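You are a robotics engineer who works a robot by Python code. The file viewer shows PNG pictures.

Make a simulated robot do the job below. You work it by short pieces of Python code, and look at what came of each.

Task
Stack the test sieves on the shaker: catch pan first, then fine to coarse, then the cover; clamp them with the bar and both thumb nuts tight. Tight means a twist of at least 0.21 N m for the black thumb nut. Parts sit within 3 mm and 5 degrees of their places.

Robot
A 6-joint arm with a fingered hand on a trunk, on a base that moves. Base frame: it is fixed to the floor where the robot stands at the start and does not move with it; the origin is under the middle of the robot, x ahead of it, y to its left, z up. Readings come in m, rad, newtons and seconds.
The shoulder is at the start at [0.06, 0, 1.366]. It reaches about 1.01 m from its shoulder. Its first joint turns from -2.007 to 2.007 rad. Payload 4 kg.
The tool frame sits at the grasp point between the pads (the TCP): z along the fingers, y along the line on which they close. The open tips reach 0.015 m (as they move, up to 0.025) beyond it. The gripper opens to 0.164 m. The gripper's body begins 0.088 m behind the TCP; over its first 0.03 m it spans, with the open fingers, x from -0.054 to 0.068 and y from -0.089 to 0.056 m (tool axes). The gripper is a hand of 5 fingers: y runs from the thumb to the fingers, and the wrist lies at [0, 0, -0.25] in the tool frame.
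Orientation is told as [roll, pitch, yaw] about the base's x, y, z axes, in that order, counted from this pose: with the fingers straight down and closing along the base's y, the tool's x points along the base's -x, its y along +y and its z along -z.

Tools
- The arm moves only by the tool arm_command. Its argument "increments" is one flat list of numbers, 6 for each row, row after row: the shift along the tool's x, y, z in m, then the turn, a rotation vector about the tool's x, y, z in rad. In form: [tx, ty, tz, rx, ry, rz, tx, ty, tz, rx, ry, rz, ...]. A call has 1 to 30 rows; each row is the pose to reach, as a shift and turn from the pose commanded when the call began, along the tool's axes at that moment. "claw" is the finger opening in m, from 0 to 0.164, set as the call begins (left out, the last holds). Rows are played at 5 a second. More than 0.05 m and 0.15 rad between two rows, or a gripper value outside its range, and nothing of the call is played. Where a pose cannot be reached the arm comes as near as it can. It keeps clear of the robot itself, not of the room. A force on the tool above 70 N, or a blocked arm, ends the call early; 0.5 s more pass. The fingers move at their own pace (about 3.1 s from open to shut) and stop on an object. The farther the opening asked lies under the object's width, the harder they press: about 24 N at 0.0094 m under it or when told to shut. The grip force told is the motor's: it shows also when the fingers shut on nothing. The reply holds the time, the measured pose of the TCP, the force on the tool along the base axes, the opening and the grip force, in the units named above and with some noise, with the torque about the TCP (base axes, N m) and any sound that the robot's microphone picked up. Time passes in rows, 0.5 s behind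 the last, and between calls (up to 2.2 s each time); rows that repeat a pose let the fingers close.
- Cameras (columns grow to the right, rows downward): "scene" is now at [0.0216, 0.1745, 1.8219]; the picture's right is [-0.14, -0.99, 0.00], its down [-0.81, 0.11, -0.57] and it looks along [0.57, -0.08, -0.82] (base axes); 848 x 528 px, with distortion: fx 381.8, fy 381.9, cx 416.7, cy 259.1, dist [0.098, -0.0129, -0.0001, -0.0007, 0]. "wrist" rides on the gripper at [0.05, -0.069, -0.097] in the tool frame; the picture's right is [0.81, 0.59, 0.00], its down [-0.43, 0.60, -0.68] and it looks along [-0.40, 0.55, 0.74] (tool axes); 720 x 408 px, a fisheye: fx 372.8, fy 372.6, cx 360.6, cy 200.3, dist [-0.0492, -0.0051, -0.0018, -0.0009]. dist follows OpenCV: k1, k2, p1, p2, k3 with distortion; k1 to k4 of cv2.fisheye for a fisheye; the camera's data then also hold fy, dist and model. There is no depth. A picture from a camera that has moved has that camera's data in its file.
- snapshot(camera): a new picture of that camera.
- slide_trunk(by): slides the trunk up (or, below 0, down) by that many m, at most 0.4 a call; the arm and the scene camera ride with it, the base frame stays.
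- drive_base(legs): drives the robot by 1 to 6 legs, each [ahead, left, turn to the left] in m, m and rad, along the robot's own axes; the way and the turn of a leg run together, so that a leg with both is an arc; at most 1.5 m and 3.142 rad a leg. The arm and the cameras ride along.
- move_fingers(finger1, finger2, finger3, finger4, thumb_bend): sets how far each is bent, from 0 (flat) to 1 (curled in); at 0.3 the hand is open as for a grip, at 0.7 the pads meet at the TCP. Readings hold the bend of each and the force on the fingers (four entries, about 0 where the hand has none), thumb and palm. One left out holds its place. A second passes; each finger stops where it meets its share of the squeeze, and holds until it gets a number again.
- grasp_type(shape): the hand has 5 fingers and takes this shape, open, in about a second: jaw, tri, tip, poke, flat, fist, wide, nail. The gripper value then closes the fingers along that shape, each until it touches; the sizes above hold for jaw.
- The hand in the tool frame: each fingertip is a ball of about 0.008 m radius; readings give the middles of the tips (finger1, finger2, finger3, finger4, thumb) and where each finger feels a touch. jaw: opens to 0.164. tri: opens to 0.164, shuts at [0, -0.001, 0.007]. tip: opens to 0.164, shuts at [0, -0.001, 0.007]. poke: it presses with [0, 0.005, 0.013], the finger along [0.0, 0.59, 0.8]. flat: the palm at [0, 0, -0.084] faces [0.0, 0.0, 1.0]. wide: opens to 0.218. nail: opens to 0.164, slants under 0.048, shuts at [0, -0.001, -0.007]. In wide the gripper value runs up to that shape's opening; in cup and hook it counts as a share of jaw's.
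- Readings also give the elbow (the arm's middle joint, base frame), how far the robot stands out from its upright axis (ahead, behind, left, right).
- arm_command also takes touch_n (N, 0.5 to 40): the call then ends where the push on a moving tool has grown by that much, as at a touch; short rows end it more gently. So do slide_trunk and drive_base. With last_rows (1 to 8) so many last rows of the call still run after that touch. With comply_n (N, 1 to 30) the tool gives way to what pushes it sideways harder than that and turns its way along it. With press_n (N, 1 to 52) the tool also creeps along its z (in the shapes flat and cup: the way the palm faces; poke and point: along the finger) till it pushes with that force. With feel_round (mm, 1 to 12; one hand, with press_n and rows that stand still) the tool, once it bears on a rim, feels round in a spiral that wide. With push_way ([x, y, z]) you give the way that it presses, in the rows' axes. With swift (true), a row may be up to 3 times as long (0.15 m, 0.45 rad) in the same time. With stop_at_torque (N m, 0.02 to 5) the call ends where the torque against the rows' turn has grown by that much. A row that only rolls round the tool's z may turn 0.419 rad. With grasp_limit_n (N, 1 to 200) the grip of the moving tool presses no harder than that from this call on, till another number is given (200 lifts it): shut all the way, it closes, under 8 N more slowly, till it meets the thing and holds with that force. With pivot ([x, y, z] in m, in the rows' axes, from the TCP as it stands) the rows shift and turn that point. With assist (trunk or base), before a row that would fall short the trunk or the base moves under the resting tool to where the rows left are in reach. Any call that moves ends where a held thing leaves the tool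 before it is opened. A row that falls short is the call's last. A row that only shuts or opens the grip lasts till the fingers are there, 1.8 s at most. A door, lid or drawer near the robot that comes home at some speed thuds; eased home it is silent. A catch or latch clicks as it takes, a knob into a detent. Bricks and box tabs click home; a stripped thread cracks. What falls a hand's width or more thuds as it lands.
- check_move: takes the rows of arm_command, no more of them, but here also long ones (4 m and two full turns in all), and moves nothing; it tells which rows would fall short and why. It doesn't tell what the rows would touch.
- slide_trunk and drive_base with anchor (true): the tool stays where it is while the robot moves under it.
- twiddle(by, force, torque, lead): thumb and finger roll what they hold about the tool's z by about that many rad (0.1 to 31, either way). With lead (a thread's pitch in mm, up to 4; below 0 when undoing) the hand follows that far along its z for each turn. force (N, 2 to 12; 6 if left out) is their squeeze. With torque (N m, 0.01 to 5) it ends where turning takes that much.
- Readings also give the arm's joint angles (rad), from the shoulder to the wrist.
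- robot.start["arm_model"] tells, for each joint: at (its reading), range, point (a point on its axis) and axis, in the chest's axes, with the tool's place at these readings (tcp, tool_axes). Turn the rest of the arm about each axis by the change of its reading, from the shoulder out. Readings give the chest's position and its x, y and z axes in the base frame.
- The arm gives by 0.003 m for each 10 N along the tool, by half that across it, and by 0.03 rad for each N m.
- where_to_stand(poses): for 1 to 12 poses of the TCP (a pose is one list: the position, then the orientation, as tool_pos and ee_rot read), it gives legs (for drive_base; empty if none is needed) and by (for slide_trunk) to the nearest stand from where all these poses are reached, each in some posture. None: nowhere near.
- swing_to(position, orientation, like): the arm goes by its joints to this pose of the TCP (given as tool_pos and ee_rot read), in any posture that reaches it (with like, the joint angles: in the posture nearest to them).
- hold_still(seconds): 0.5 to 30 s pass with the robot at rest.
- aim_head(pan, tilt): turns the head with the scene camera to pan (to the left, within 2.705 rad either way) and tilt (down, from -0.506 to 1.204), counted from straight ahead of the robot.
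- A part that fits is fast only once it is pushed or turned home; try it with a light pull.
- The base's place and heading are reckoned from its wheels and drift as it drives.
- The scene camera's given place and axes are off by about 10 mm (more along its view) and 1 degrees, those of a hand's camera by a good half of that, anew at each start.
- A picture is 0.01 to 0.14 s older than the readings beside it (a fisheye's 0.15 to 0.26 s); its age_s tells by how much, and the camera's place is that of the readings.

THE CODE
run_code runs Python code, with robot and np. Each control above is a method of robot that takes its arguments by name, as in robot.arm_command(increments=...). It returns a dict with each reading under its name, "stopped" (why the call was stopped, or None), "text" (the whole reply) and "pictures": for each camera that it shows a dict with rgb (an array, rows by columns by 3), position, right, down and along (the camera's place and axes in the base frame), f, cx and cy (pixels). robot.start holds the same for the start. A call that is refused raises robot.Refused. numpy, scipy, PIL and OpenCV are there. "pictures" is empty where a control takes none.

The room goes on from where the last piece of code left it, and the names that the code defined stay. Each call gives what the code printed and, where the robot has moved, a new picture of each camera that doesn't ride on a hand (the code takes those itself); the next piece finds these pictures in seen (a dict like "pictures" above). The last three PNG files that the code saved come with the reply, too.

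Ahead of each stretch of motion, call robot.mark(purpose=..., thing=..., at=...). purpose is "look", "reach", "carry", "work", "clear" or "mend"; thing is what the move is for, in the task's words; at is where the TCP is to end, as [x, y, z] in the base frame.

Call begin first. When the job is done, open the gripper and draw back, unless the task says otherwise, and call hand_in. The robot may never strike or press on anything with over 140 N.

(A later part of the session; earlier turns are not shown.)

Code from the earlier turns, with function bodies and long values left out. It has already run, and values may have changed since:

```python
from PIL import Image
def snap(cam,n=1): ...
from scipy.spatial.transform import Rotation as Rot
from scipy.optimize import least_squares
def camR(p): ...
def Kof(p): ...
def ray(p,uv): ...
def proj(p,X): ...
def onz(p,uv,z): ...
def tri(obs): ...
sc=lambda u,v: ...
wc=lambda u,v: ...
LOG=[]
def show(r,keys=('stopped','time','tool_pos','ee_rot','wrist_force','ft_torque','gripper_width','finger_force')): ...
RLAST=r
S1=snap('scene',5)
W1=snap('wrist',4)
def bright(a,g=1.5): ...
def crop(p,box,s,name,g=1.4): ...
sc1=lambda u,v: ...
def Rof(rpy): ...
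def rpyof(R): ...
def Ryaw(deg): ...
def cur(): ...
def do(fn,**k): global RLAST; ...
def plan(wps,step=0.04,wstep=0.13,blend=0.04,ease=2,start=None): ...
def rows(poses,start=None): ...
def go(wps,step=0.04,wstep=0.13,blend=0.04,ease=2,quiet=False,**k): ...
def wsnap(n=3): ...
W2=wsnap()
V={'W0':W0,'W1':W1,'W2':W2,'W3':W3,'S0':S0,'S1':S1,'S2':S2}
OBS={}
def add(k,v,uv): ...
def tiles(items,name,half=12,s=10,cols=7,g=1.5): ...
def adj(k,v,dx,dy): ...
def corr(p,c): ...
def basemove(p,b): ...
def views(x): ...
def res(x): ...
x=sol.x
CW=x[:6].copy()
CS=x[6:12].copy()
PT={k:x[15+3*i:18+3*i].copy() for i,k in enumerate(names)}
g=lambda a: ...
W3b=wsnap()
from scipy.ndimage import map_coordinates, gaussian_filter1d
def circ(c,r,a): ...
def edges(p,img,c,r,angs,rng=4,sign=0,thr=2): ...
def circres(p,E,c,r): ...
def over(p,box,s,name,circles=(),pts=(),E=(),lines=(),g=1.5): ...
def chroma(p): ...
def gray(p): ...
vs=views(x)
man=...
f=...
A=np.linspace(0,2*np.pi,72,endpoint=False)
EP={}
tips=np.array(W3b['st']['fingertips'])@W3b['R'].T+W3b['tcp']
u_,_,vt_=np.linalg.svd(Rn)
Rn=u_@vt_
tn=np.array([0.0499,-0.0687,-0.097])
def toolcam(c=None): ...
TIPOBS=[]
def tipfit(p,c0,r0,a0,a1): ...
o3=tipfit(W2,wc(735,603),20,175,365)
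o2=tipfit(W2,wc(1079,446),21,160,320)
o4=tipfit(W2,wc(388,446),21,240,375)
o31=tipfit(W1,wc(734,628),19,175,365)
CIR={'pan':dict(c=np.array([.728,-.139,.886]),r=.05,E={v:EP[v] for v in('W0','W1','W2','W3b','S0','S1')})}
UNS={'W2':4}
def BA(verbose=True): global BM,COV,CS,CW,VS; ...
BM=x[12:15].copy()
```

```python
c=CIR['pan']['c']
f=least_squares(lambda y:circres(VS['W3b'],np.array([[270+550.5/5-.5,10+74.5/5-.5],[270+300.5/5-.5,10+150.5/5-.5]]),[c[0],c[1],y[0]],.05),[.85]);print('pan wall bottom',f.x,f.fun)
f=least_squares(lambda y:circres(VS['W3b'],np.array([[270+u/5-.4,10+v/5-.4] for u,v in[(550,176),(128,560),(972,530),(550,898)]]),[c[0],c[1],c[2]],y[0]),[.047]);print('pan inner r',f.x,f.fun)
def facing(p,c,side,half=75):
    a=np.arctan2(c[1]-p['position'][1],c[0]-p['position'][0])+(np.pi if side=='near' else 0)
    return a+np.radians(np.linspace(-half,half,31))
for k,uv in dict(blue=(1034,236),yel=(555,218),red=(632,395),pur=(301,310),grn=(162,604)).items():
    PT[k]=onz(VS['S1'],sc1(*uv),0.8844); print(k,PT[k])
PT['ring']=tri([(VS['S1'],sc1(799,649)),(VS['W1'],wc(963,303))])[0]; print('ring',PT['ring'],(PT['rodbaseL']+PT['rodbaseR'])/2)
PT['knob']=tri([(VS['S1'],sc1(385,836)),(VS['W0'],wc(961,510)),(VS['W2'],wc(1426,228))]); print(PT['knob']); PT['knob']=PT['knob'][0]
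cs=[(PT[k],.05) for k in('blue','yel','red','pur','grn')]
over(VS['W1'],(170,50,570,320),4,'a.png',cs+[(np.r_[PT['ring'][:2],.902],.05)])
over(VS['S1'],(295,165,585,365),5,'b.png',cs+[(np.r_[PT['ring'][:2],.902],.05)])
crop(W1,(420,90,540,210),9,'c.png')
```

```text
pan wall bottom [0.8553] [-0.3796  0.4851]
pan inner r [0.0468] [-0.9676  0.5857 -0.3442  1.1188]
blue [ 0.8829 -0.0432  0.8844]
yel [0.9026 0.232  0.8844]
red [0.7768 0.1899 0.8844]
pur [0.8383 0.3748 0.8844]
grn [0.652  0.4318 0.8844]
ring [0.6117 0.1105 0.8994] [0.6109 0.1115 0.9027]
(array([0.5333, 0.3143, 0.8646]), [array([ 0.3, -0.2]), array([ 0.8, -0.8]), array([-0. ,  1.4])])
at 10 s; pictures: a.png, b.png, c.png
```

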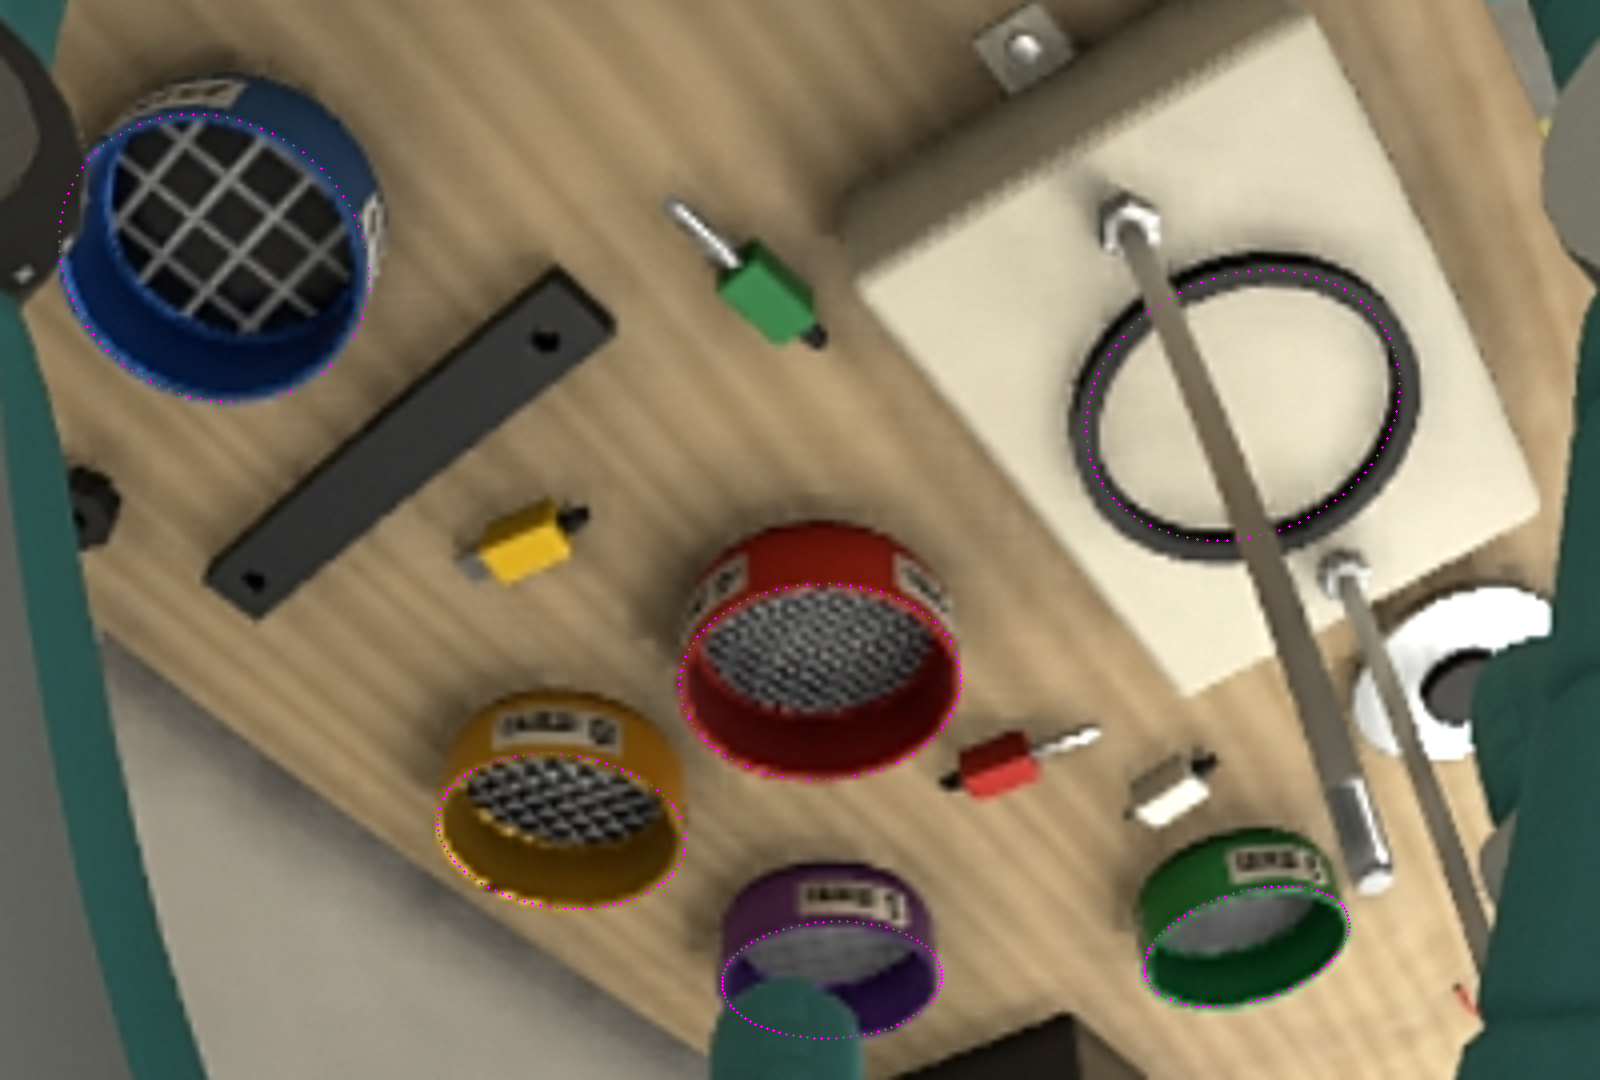

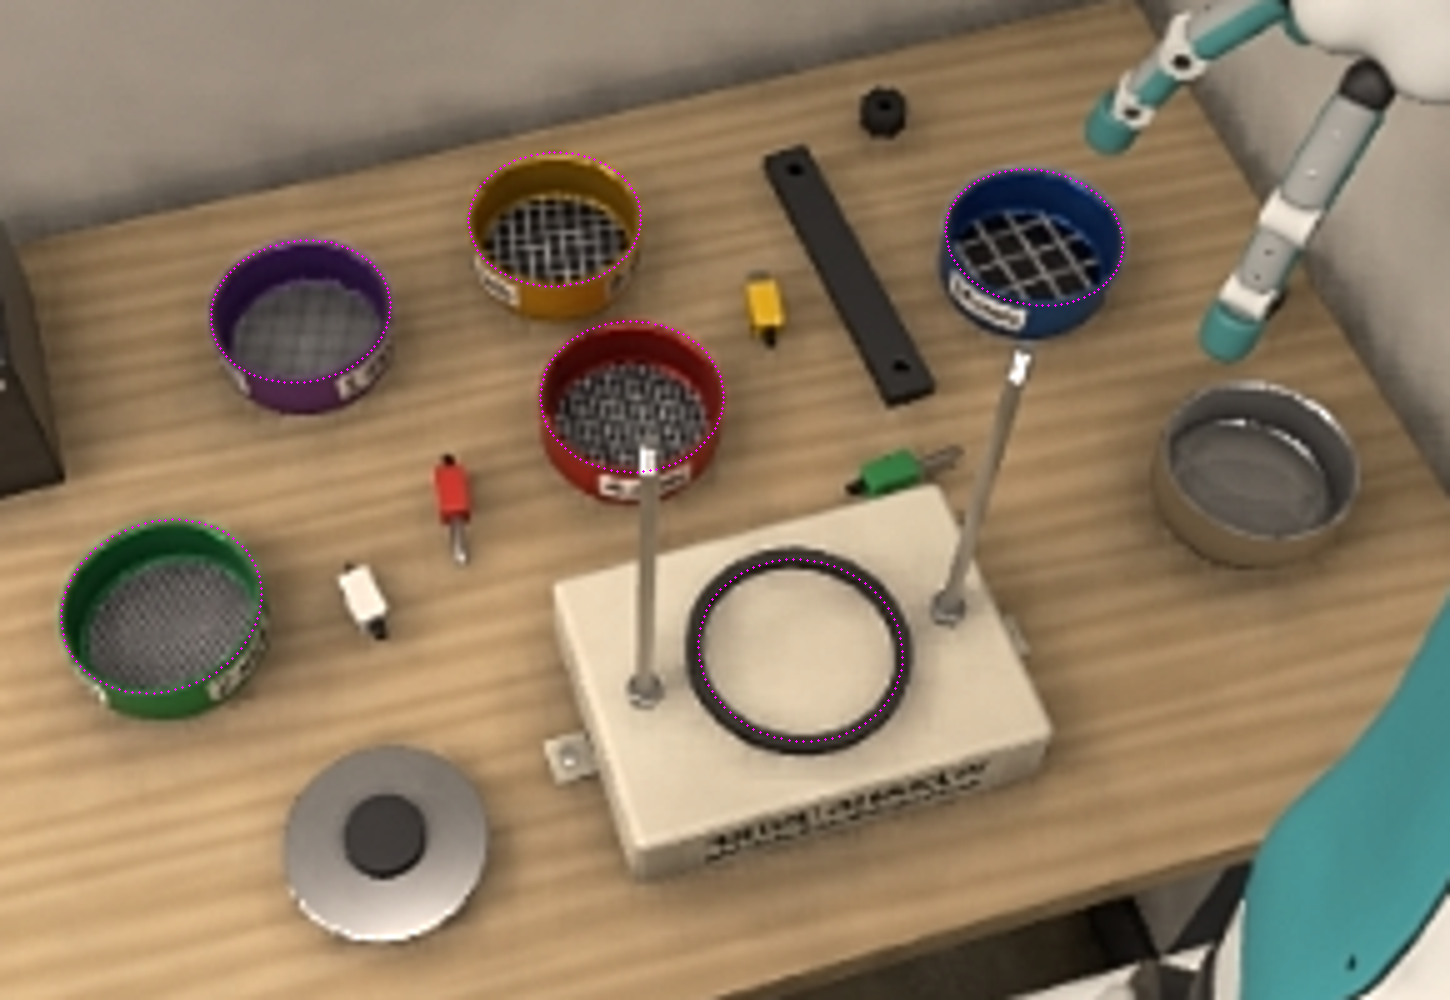

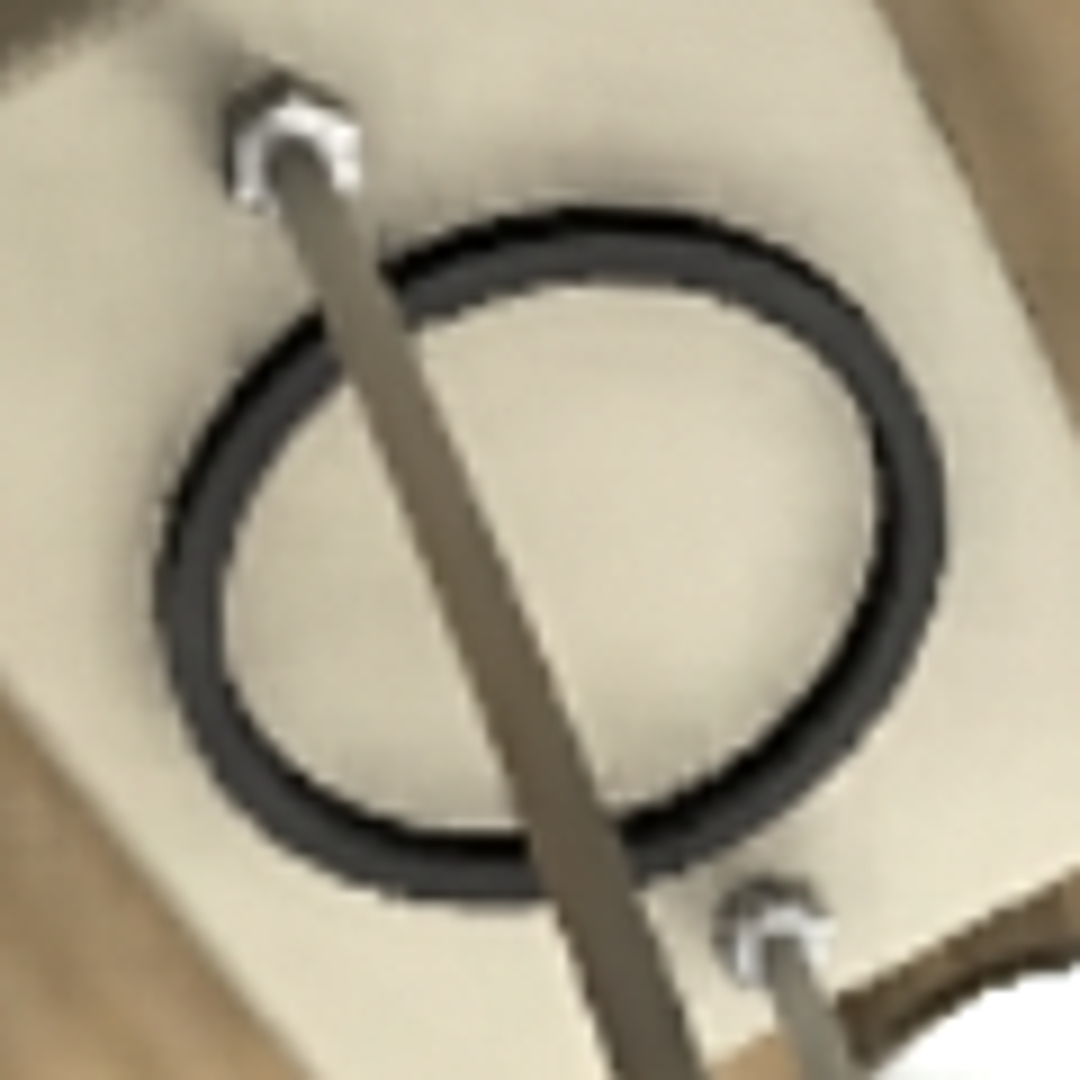

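```python
def still(n,**k): return do('arm_command',increments=[0.]*(6*n),**k)
def tipcircle(r=None):
    T=np.array((r or RLAST)['fingertips']); f=least_squares(lambda y:np.hypot(T[:,0]-y[0],T[:,1]-y[1])-y[2],[0,0,.058]); return f.x,f.fun,T[:,2].mean()
c=CIR['pan']['c']
robot.mark(purpose='reach',thing='catch pan',at=[c[0],c[1],0.879])
r=go([([c[0],c[1],0.92],Ryaw(-74.5)),([c[0],c[1],0.879],None)],step=0.03)
r=still(2,claw=0.08,grasp_limit_n=16); show(r); print(r['text'])
print(tipcircle())
W4=wsnap(); crop(W4,(0,0,720,408),2,'a.png')
```

```text
{'stopped': None, 'time': 11.3, 'tool_pos': [0.7304, -0.1409, 0.878], 'ee_rot': [0.003, -0.002, -1.309], 'wrist_force': [0.5, 0.6, 0.5], 'ft_torque': [0.07, -0.03, -0.01], 'gripper_width': 0.1374, 'finger_force': 0.3}
   ['touch: [-, [0.0416, 0.0591, 0.0057], -, -, -]', "joints allow a turn about the tool's z of: [3.665, -2.269]"]
{'stopped': None, 'time': 13.9, 'tool_pos': [0.7302, -0.1412, 0.8779], 'ee_rot': [0.003, -0.002, -1.309], 'wrist_force': [0.5, -0.4, 0.1], 'ft_torque': [0.06, -0.04, -0.04], 'gripper_width': 0.0878, 'finger_force': 16.3}
   ['mean force: [0.04, 0.09, -0.1]', 'touch: [[0.0519, -0.0181, 0.0064], [0.039, 0.0541, 0.0065], [-0.031, 0.0395, 0.0065], [-0.033, -0.0113, 0.0045], [0.0023, -0.036, 0.0057]]', "joints allow a turn about the tool's z of: [3.665, -2.269]"]
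time: 13.9
tool_pos: [0.7302, -0.1412, 0.8779]
ee_rot: [0.003, -0.002, -1.309]
wrist_force: [0.5, -0.4, 0.1]
mean force: [0.04, 0.09, -0.1]
ft_torque: [0.06, -0.04, -0.04]
gripper_width: 0.0878
finger_force: 16.3
shape: jaw
bend: [0.45, 0.39, 0.47, 0.55, 0.52]
finger forces: [13.6, 12.3, 13.1, 10.2, 7.2, 0.0]
fingertips: [[0.0557, -0.0211, 0.0062], [0.0425, 0.0577, 0.0071], [-0.0349, 0.0434, 0.0057], [-0.038, -0.0129, 0.0043], [-0.0002, -0.0433, 0.0058]]
touch: [[0.0519, -0.0181, 0.0064], [0.039, 0.0541, 0.0065], [-0.031, 0.0395, 0.0065], [-0.033, -0.0113, 0.0045], [0.0023, -0.036, 0.0057]]
joint angles: [0.651, 0.864, 0.0, 1.82, 0.002, 0.454, -0.658]
elbow: [0.5328, -0.0602, 1.4742]
joints allow a turn about the tool's z of: [3.665, -2.269]
trunk travel left (down, up): [-0.804, 0.186]
robot x, y, heading: [0.1997, 0.0379, 0.261]
stands out: [0.543, 0.33, 0.308, 0.386]
chest position: [0.2027, 0.0369, 1.2742]
chest axes: [[0.9667, 0.2558, -0.0015], [-0.2558, 0.9667, 0.0005], [0.0015, -0.0001, 1.0]]
head pan, tilt: [-0.278, 1.002]
(array([0.0112, 0.0118, 0.0556]), array([-0.0003,  0.    ,  0.0003, -0.0006,  0.0006]), np.float64(0.0058200000000000005))
at 14 s; pictures: scene, a.png
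```

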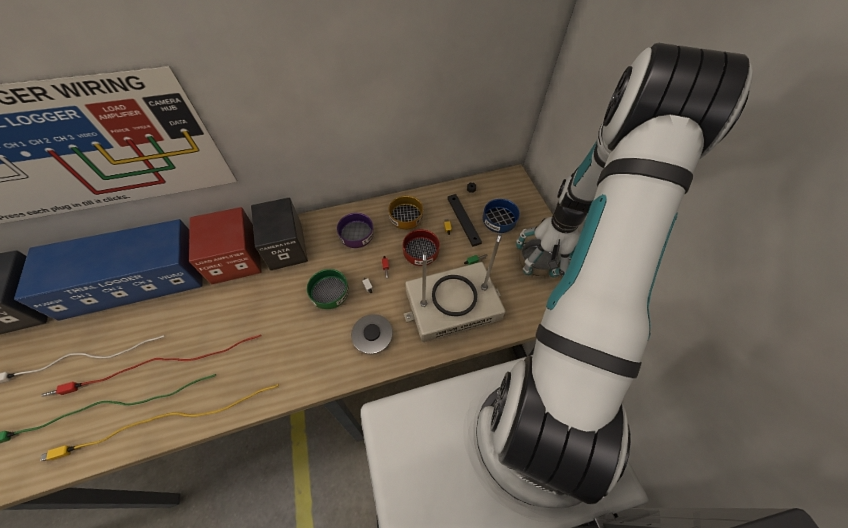

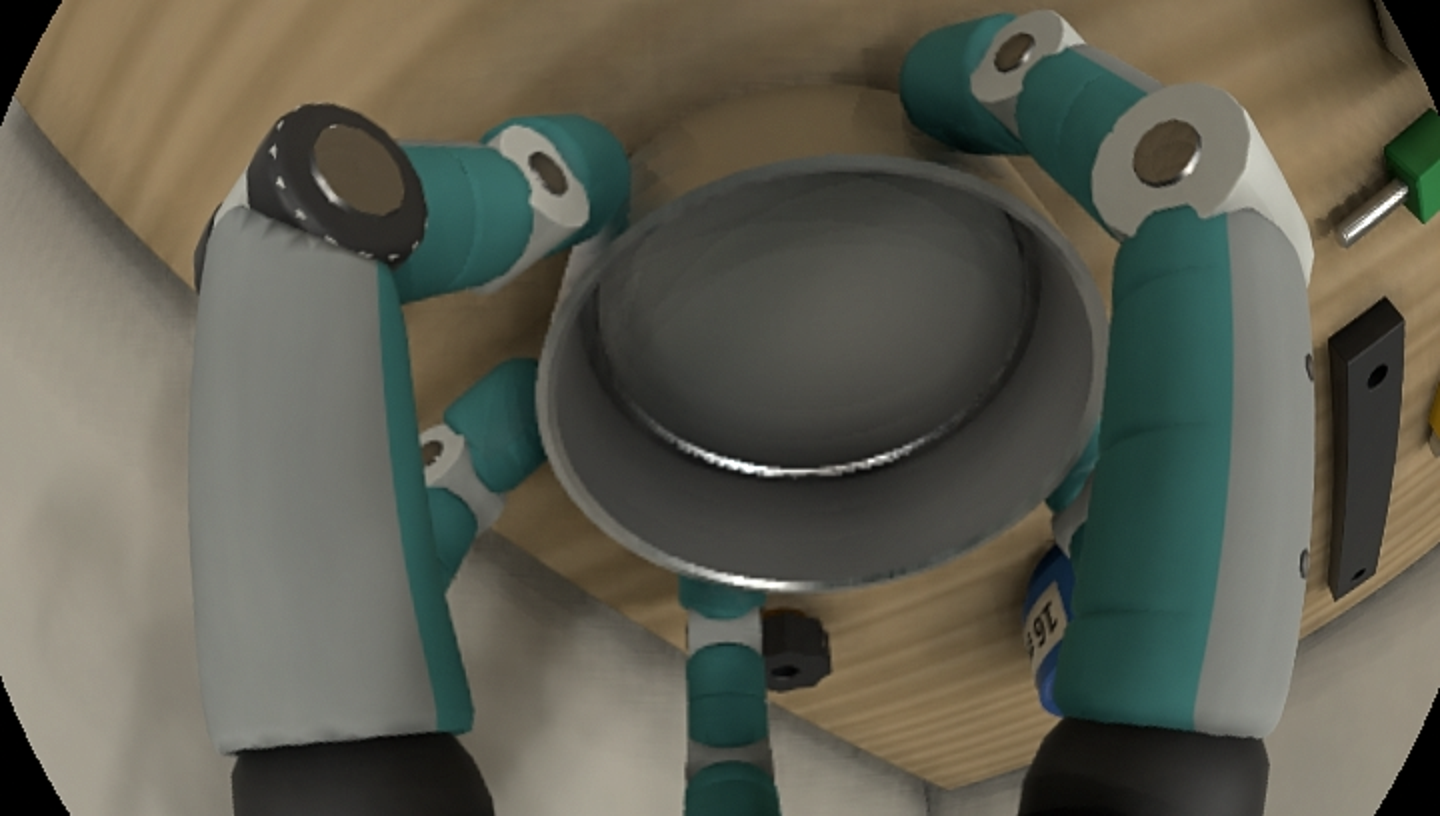

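```python
S4=snap('scene',3)
q=corr(W4,CW)
print(proj(q,PT['nutBh']),wc(786,672)); print(proj(q,PT['barh2']),wc(1378,375)); print(proj(q,PT['tblback']),wc(948,790))
def fitcirc3(p,E,c0,r,tilt=True):
    """circle with free tilt: returns centre, normal tilt, residuals"""
    D=ray(p,E); o=np.array(p['position'])
    def rs(y):
        n=np.array([y[3],y[4],1.]) if tilt else np.array([0,0,1.]); n/=np.linalg.norm(n)
        X=o+D*(((y[:3]-o)@n)/(D@n))[:,None]; return (np.linalg.norm(X-y[:3],axis=1)-r)*1000
    f=least_squares(rs,np.r_[c0,0,0],loss='soft_l1',f_scale=.15,x_scale=[.001]*3+[.01]*2); return f.x,f.fun
E=np.array([wc(*u) for u in[(537,390),(860,154),(810,591),(1108,340),(600,527),(700,183),(1030,203),(1000,540)]])
y,rr=fitcirc3(q,E,[.738,-.127,.885],.05); print(y,rr); print(W4['R'].T@(y[:3]-W4['tcp']))
a=over(corr(S1,CS),(500,205,600,305),7,None,[(CIR['pan']['c'],.05)]); b=over(corr(S4,CS),(500,205,600,305),7,None,[(CIR['pan']['c'],.05)])
o=Image.new('RGB',(1400,700)); o.paste(a,(0,0)); o.paste(b,(700,0)); o.save('a.png')
print(np.array(LOG[-2][1]['increments']).reshape(-1,6)); print(LOG[-2][2]['fingertips'],LOG[-2][2]['finger forces'])
```

```text
[391.2921 334.4647] (392.75, 335.75)
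[685.9797 187.9595] (688.75, 187.25)
[472.5787 394.1487] (473.75, 394.75)
[ 0.7381 -0.126   0.8861 -0.0129 -0.0156] [-0.1746 -0.1036 -0.9854 -0.8299  0.6444  0.0694  0.4629  0.2891]
[ 0.0126  0.0116 -0.0082]
[[-0.0014  0.0048  0.0096 -0.0009  0.0004 -0.001 ]
 [-0.0042  0.0143  0.0287 -0.0026  0.0013 -0.003 ]
 [-0.0064  0.0218  0.0538 -0.004   0.002  -0.0047]
 [-0.0066  0.0226  0.0752 -0.004   0.002  -0.0047]
 [-0.0066  0.0227  0.086  -0.004   0.002  -0.0047]]
[[0.0733, -0.0238, 0.0078], [0.0462, 0.0638, 0.0056], [-0.0445, 0.0622, 0.0057], [-0.0736, -0.0246, 0.0068], [0.0005, -0.078, 0.0059]] [0.1, 1.1, 0.0, 0.0, 0.0, 0.1]
at 14 s; pictures: a.png
```

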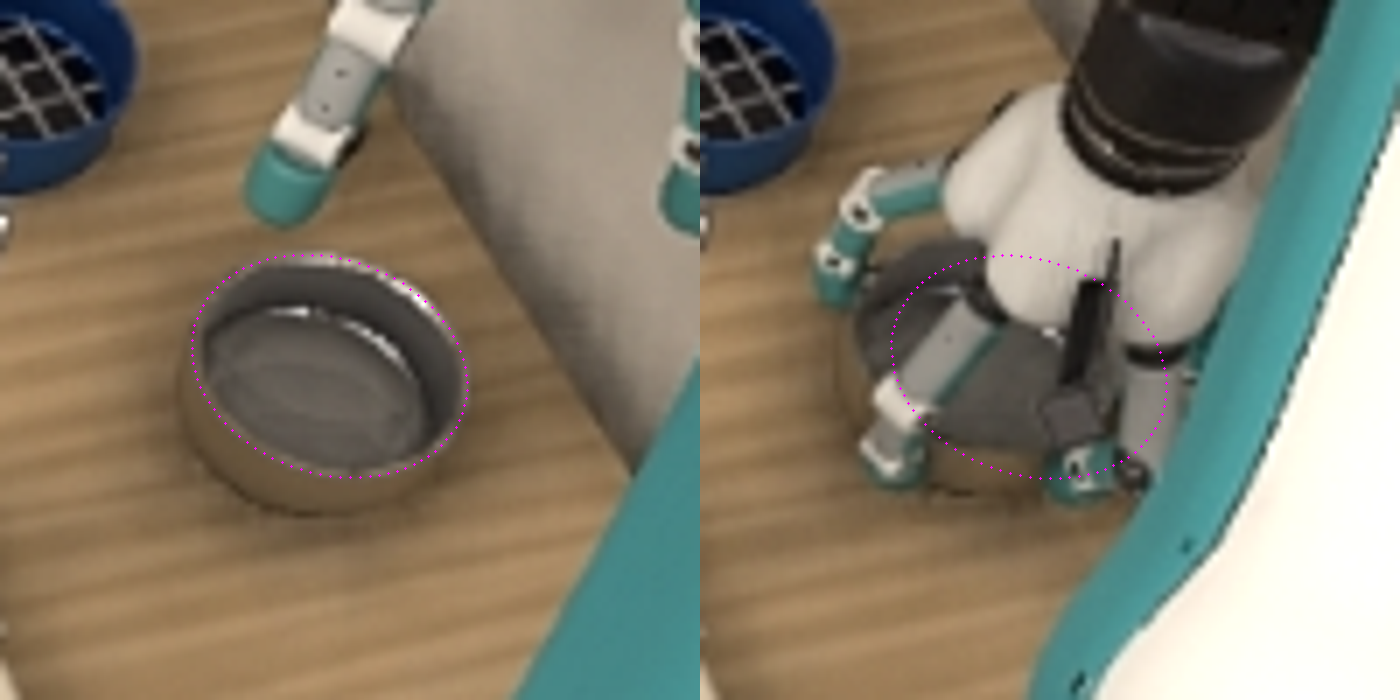

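```python
YAW=-74.5
def settle(): return do('hold_still',seconds=0.5)
off=np.array([0.012,0.0117,0])
ctr=np.array([0.6113,0.111,0])
t=ctr-Ryaw(YAW)@off; print(t)
wps=[([0.725,-0.13,1.08],Ryaw(YAW)),([0.70,-0.075,1.185],None),([t[0],t[1],1.185],None),([t[0],t[1],1.15],None)]
ps=plan(wps,step=0.045,blend=0.05)
for p,R in ps: print(p,round(np.linalg.norm((p+R@off-PT['rodtopR'])[:2]),3))
print(robot.check_move(increments=rows(ps))['text'])
robot.mark(purpose='carry',thing='catch pan',at=[t[0],t[1],0.927])
r=go(wps,step=0.045,blend=0.05); settle(); print(RLAST['finger forces'],tipcircle(), RLAST['text'].split('\n')[4])
W5=wsnap(); S5=snap('scene',3); crop(W5,(0,0,720,408),2,'a.png')
```

```text
[0.6032 0.0963 0.    ]
[ 0.7297 -0.1402  0.8958] 0.195
[ 0.7288 -0.1382  0.9315] 0.193
[ 0.7277 -0.1357  0.9762] 0.19
[ 0.7265 -0.1333  1.021 ] 0.188
[ 0.7242 -0.1283  1.0648] 0.182
[ 0.7184 -0.1154  1.1061] 0.168
[ 0.7095 -0.0958  1.1451] 0.147
[ 0.6968 -0.0705  1.1737] 0.119
[ 0.6785 -0.0369  1.1848] 0.082
[0.6565 0.002  1.185 ] 0.04
[0.6345 0.041  1.185 ] 0.021
[0.6125 0.08   1.185 ] 0.058
[0.6032 0.0963 1.1679] 0.076
[0.6032 0.0963 1.15  ] 0.076
every row is in reach
fingertips at the last pose, as now bent (base frame): [[0.567, 0.142, 1.145], [0.647, 0.15, 1.144], [0.653, 0.072, 1.144], [0.6, 0.054, 1.145], [0.561, 0.083, 1.145]]
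{'stopped': None, 'time': 17.9, 'tool_pos': [0.6029, 0.0941, 1.148], 'ee_rot': [0.0, 0.001, -1.299], 'wrist_force': [-0.6, 0.2, -1.3], 'ft_torque': [0.01, 0.0, -0.01], 'gripper_width': 0.0873, 'finger_force': 16.7}
   ['touch: [[0.0521, -0.018, 0.0055], [0.0391, 0.0547, 0.0073], [-0.031, 0.0396, 0.0058], [-0.033, -0.0097, 0.0051], [0.0017, -0.0367, 0.0045]]', "joints allow a turn about the tool's z of: [3.142, -2.793]"]
[14.2, 13.9, 14.8, 10.2, 6.3, 0.0] (array([0.0116, 0.0125, 0.0556]), array([-0.0001,  0.0001, -0.0002,  0.0001,  0.0001]), np.float64(0.0057399999999999994)) mean force: [-0.26, -0.29, -1.46]
at 18 s; pictures: scene, a.png
```

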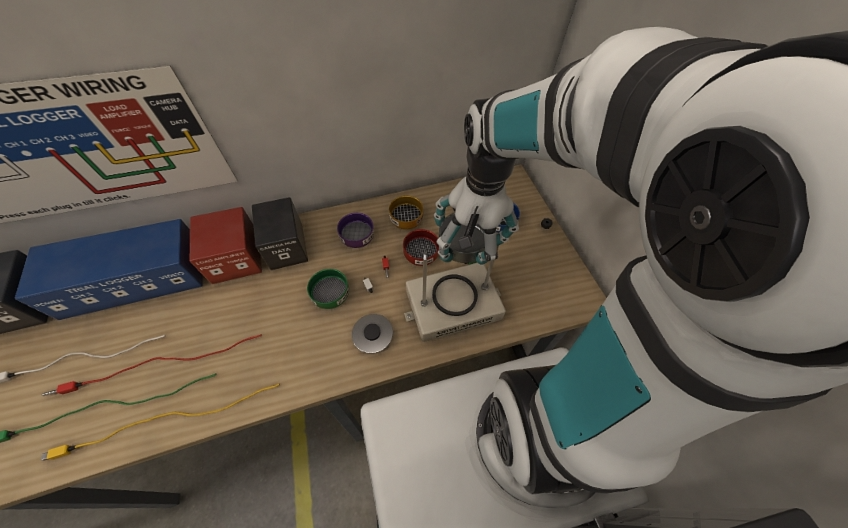

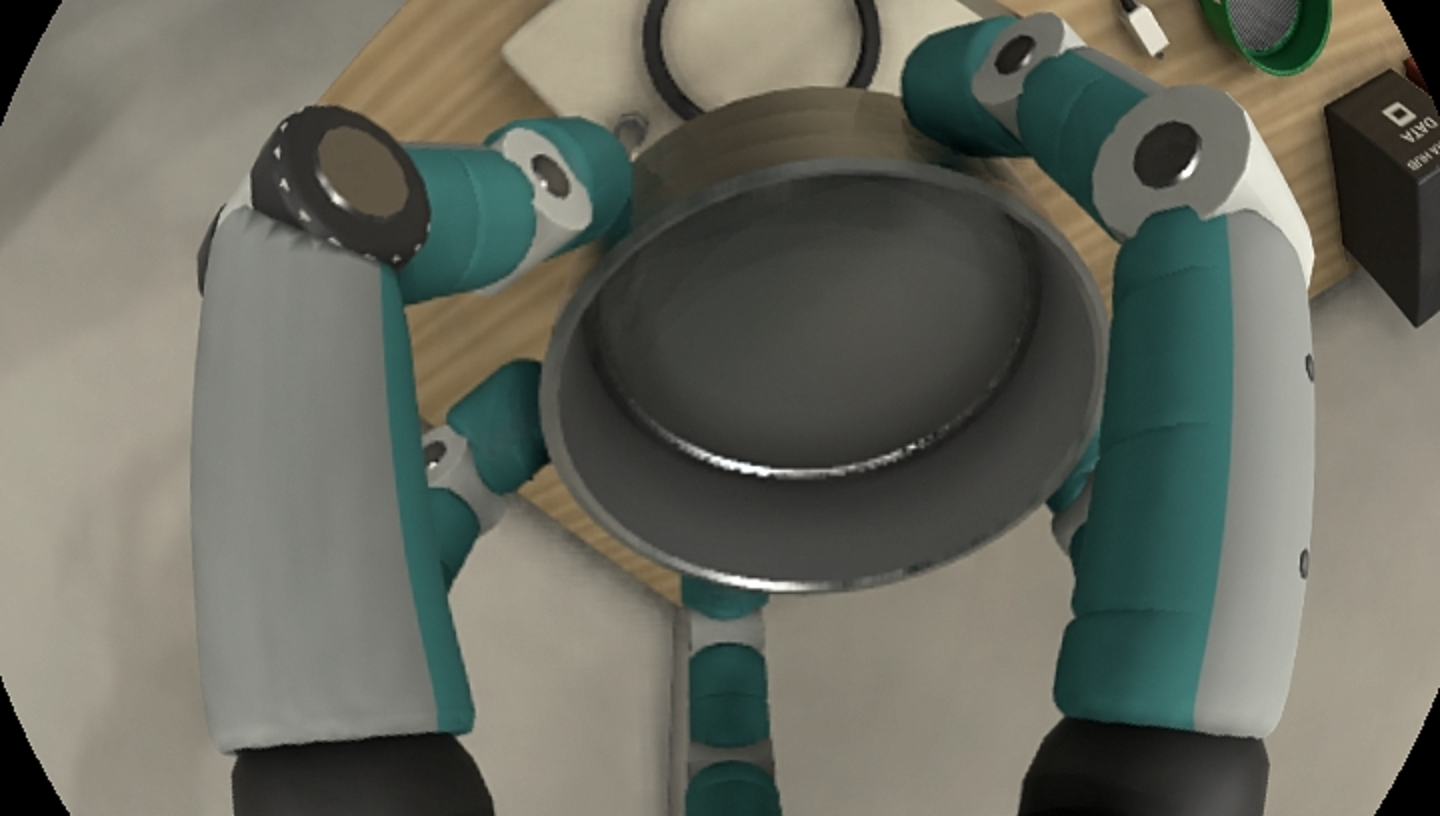

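```python
def ringE(p,rg,rng=3):
    cx,cy,ri,ro,zt,zb=rg; G=gray(p); c=np.array([cx,cy,0.])
    return {'ot':edges(p,G,[cx,cy,zt],ro,facing(p,c,'far',85),rng,1,8),'ob':edges(p,G,[cx,cy,zb],ro,facing(p,c,'near',75),rng,1,8),
            'it':edges(p,G,[cx,cy,zt],ri,facing(p,c,'near',85),rng,-1,8),'ib':edges(p,G,[cx,cy,zb],ri,facing(p,c,'far',75),rng,-1,8)}
def ringres(p,E,rg):
    cx,cy,ri,ro,zt,zb=rg; out=[np.zeros(0)]
    for k,(z,r_) in dict(ot=(zt,ro),ob=(zb,ro),it=(zt,ri),ib=(zb,ri)).items():
        if len(E[k]): out.append(circres(p,E[k],[cx,cy,z],r_))
    return np.concatenate(out)
RG=np.array([.6117,.1105,.0475,.0555,.902,.897])
q5=corr(W5,CW); qs={'W0':VS['W0'],'W1':VS['W1'],'S1':VS['S1'],'S0':VS['S0'],'W5':q5}
for it_ in range(2):
    RE={v:ringE(p,RG) for v,p in qs.items()}
    f=least_squares(lambda y:np.concatenate([ringres(qs[v],RE[v],y) for v in qs]),RG,loss='cauchy',f_scale=.5,x_scale=.001); RG=f.x; print(RG)
for v in qs:
    f=least_squares(lambda y:ringres(qs[v],RE[v],np.r_[y,RG[2:]]),RG[:2],loss='cauchy',f_scale=.3,x_scale=.001); print(v,f.x,np.median(abs(f.fun)))
def tiltcirc(c,n,r,a):
    n=np.array(n,float); n/=np.linalg.norm(n); e1=np.cross([0,1,0],n); e1/=np.linalg.norm(e1); e2=np.cross(n,e1)
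    return np.array(c)+r*(np.outer(np.cos(a),e1)+np.outer(np.sin(a),e2))
c0=W5['tcp']+W5['R']@np.array([.0126,.0120,-.008])
A=np.linspace(0,2*np.pi,90,endpoint=False)
Eo=edges(q5,chroma(W5),c0,.05,A,5,1,1.0)
Eb=edges(q5,gray(W5),c0-[0,0,.03],.05,facing(q5,c0,'near',35),6,1,4)
over(q5,(240,0,580,310),4,'a.png',[(np.r_[RG[:2],RG[4]],RG[2]),(np.r_[RG[:2],RG[4]],RG[3]),(c0,.05),(c0-[0,0,.03],.05)],E=np.vstack([Eo,Eb]),pts=[PT['rodbaseR'],PT['rodtopR']])
print(W5['R'].T@(W5['position']-W5['tcp']),W5['tcp'])
```

```text
[0.6113 0.1116 0.0474 0.0555 0.9057 0.8993]
[0.6113 0.1116 0.0474 0.0555 0.9058 0.8993]
W0 [0.6119 0.1123] 0.16209182184519672
W1 [0.6114 0.1114] 0.16590343256156337
S1 [0.6109 0.112 ] 0.0522859730960296
S0 [0.6108 0.112 ] 0.05332408700513639
W5 [0.6103 0.1106] 0.15816368550104826
[ 0.0515 -0.0693 -0.0997] [0.6029 0.0941 1.1481]
at 18 s; pictures: a.png
```

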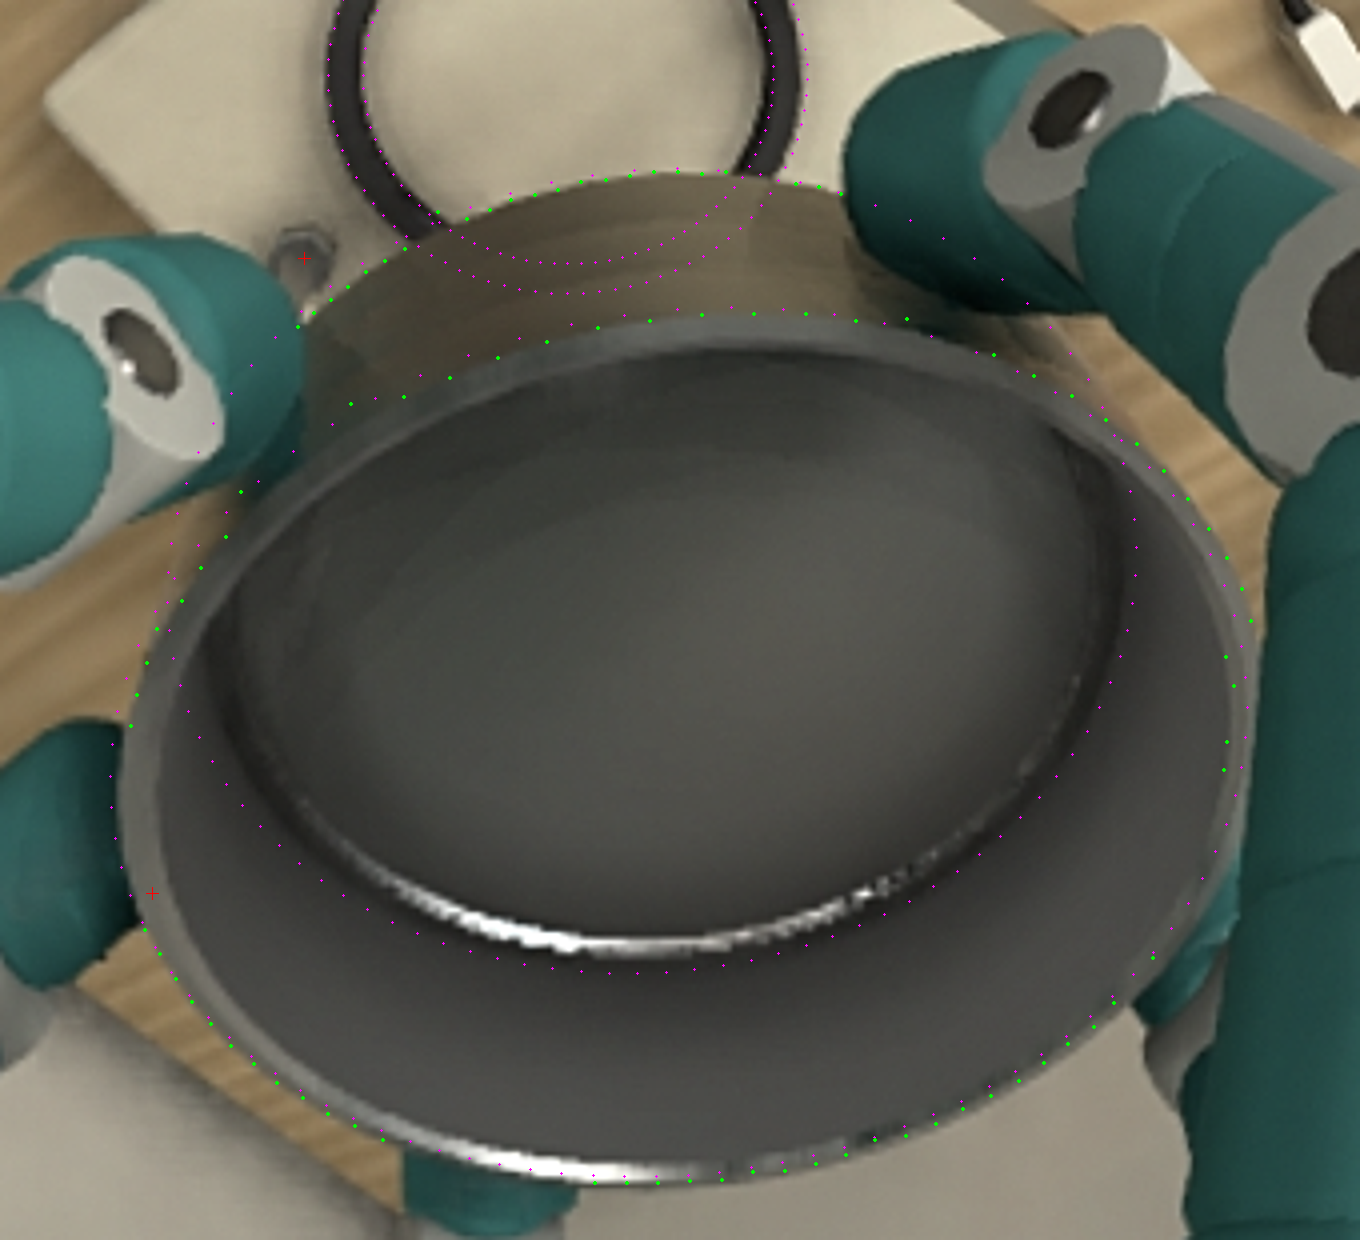

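```python
def tcpcam(p):
    R=camR(p)@Rn.T; return np.array(p['position'])-R@tn,R
def conres(p,E,c,n,r):
    """radial misfit (mm) of edge points to a circle with normal n"""
    if len(E)==0: return np.zeros(0)
    D=ray(p,E).reshape(-1,3); o=np.array(p['position']); n=np.array(n,float)/np.linalg.norm(n)
    X=o+D*(((c-o)@n)/(D@n))[:,None]; return (np.linalg.norm(X-c,axis=1)-r)*1000
def heldpan(W,c0):
    q=corr(W,CW); G=gray(W)
    Ei=edges(q,G,c0,.047,A,5,1,3); 
    Eo=np.vstack([edges(q,G,c0,.05,facing(q,c0,'far',30),4,0,4),edges(q,chroma(W),c0,.05,facing(q,c0,'near',25),3,1,1.5)])
    Eb=edges(q,G,c0-[0,0,.03],.05,facing(q,c0,'near',30),6,1,8)
    def rs(y):
        n=np.array([y[3],y[4],1]); n/=np.linalg.norm(n)
        return np.r_[conres(q,Ei,y[:3],n,y[5]),conres(q,Eo,y[:3],n,.05),conres(q,Eb,y[:3]-n*y[6],n,.05),(y[6]-.03)*1000]
    f=least_squares(rs,np.r_[c0,0,0,.047,.03],loss='cauchy',f_scale=.15,x_scale=[.001]*3+[.01]*2+[.001]*2)
    return f.x,np.median(abs(f.fun)),np.vstack([Ei,Eo,Eb])
t5,R5=tcpcam(W5); print(t5,rpyof(R5))
y,m,E=heldpan(W5,t5+R5@np.array([.0126,.012,-.008])); print(y,m,R5.T@(y[:3]-t5))
y,m,E=heldpan(W5,y[:3]); print(y,m,R5.T@(y[:3]-t5))
over(q5,(240,0,580,310),4,'b.png',[(y[:3],.05),(y[:3],y[5])],E=E)
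d=np.array([.611,.1112,0.953])-y[:3]; print(d)
```

```text
[0.6017 0.0956 1.1507] [-0.001   0.0022 -1.2988]
[ 0.6109  0.1112  1.1579  0.0081 -0.0103  0.0473  0.0287] 0.19913844095500316 [ 0.0126  0.013  -0.0071]
[ 0.6113  0.111   1.1575  0.0021 -0.0117  0.0474  0.0297] 0.1498822594291037 [ 0.0124  0.0134 -0.0068]
[-0.0003  0.0002 -0.2045]
at 18 s; pictures: b.png
```

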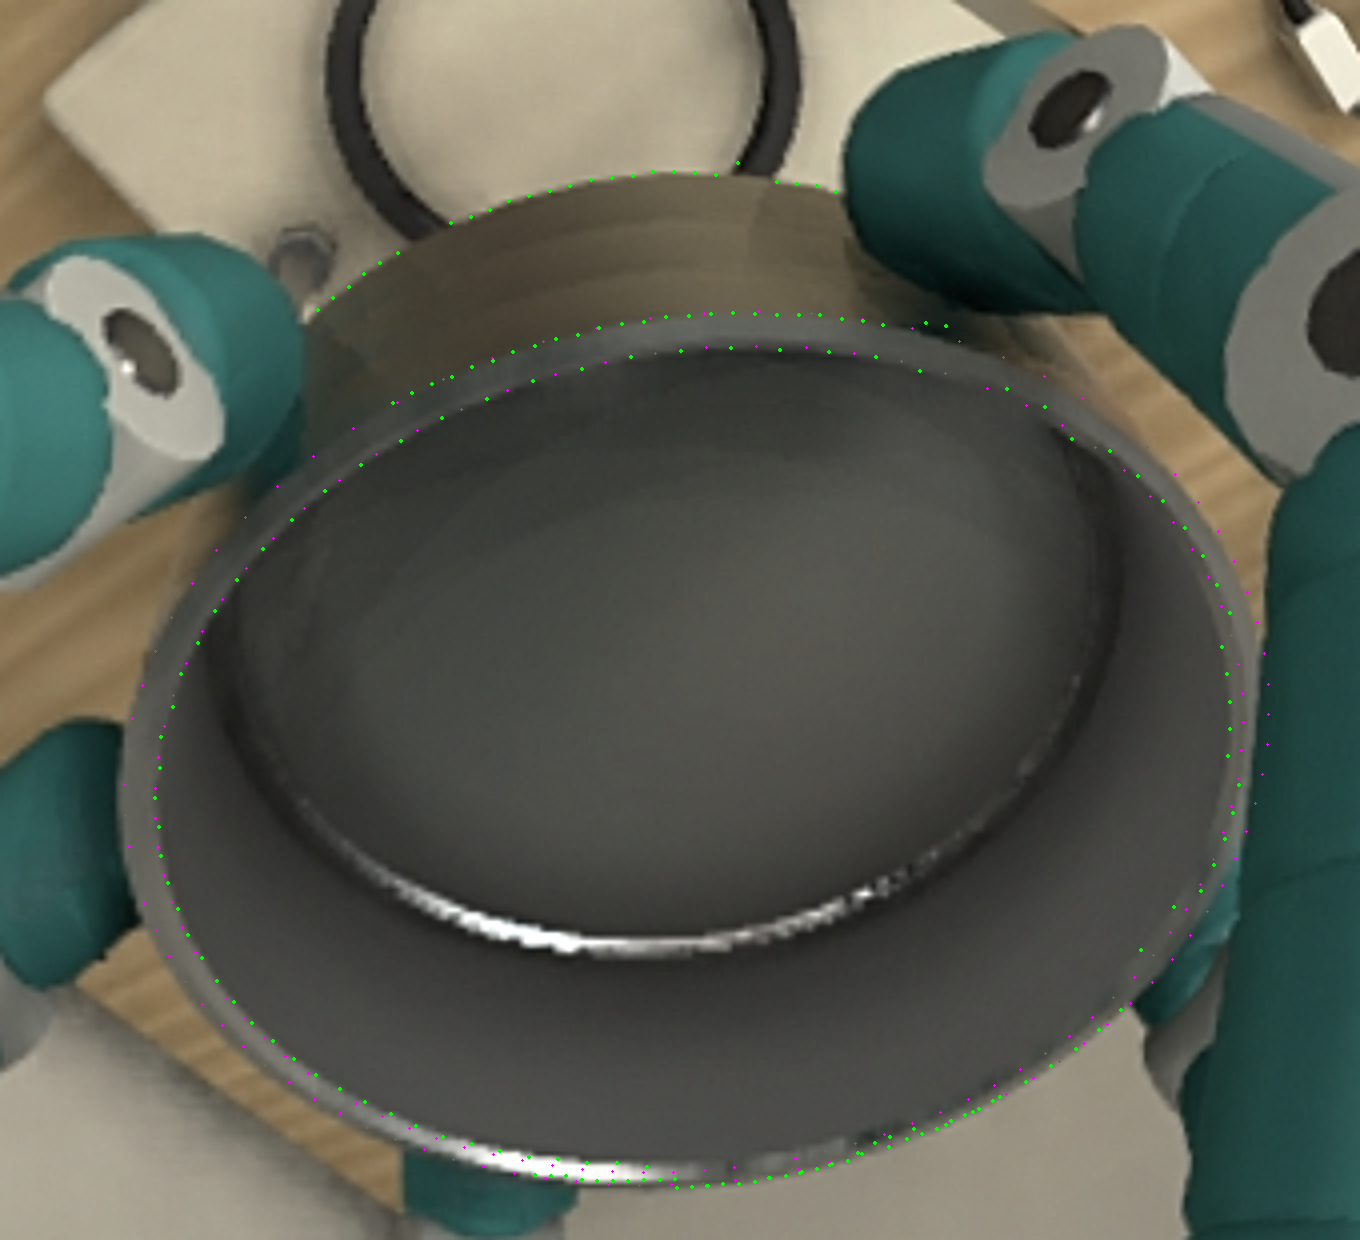

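```python
def rel(d,rot=None,**k):
    p,R=cur(); return go([(p+np.array(d),None if rot is None else Rot.from_rotvec(rot).as_matrix()@R)],**k)
r=rel([0,0.0002,-0.2045],step=0.03); settle(); print(RLAST['text'].split('\n')[4])
W6=wsnap(); S6=snap('scene',3); q6=corr(W6,CW)
t6,R6=tcpcam(W6); print(t6,rpyof(R6),W6['tcp'])
y,m,E=heldpan(W6,t6+R6@np.array([0.0124,0.0134,-0.0068])); print(y,m,R6.T@(y[:3]-t6))
over(q6,(240,0,580,310),4,'a.png',[(np.r_[RG[:2],RG[4]],RG[2]),(np.r_[RG[:2],RG[4]],RG[3]),(np.r_[RG[:2],RG[5]],RG[3]),(y[:3],.05)])
crop(S6,(395,170,535,340),6,'b.png')
```

```text
{'stopped': None, 'time': 20.7, 'tool_pos': [0.6019, 0.0949, 0.9456], 'ee_rot': [0.0, 0.001, -1.299], 'wrist_force': [0.2, -0.4, -0.9], 'ft_torque': [-0.03, 0.02, -0.02], 'gripper_width': 0.0871, 'finger_force': 15.7}
   ['touch: [[0.0525, -0.0172, 0.0062], [0.0392, 0.0547, 0.0066], [-0.0307, 0.0407, 0.0057], [-0.0333, -0.0106, 0.0052], [0.0018, -0.036, 0.0044]]', "joints allow a turn about the tool's z of: [3.142, -2.793]"]
mean force: [0.47, -0.17, -1.29]
[0.6014 0.0958 0.9463] [-0.0006  0.002  -1.2986] [0.602  0.095  0.9457]
[ 0.6116  0.1116  0.9526  0.0063 -0.0074  0.0478  0.03  ] 0.1519108773968686 [ 0.0125  0.0141 -0.0063]
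at 21 s; pictures: scene, a.png, b.png
```

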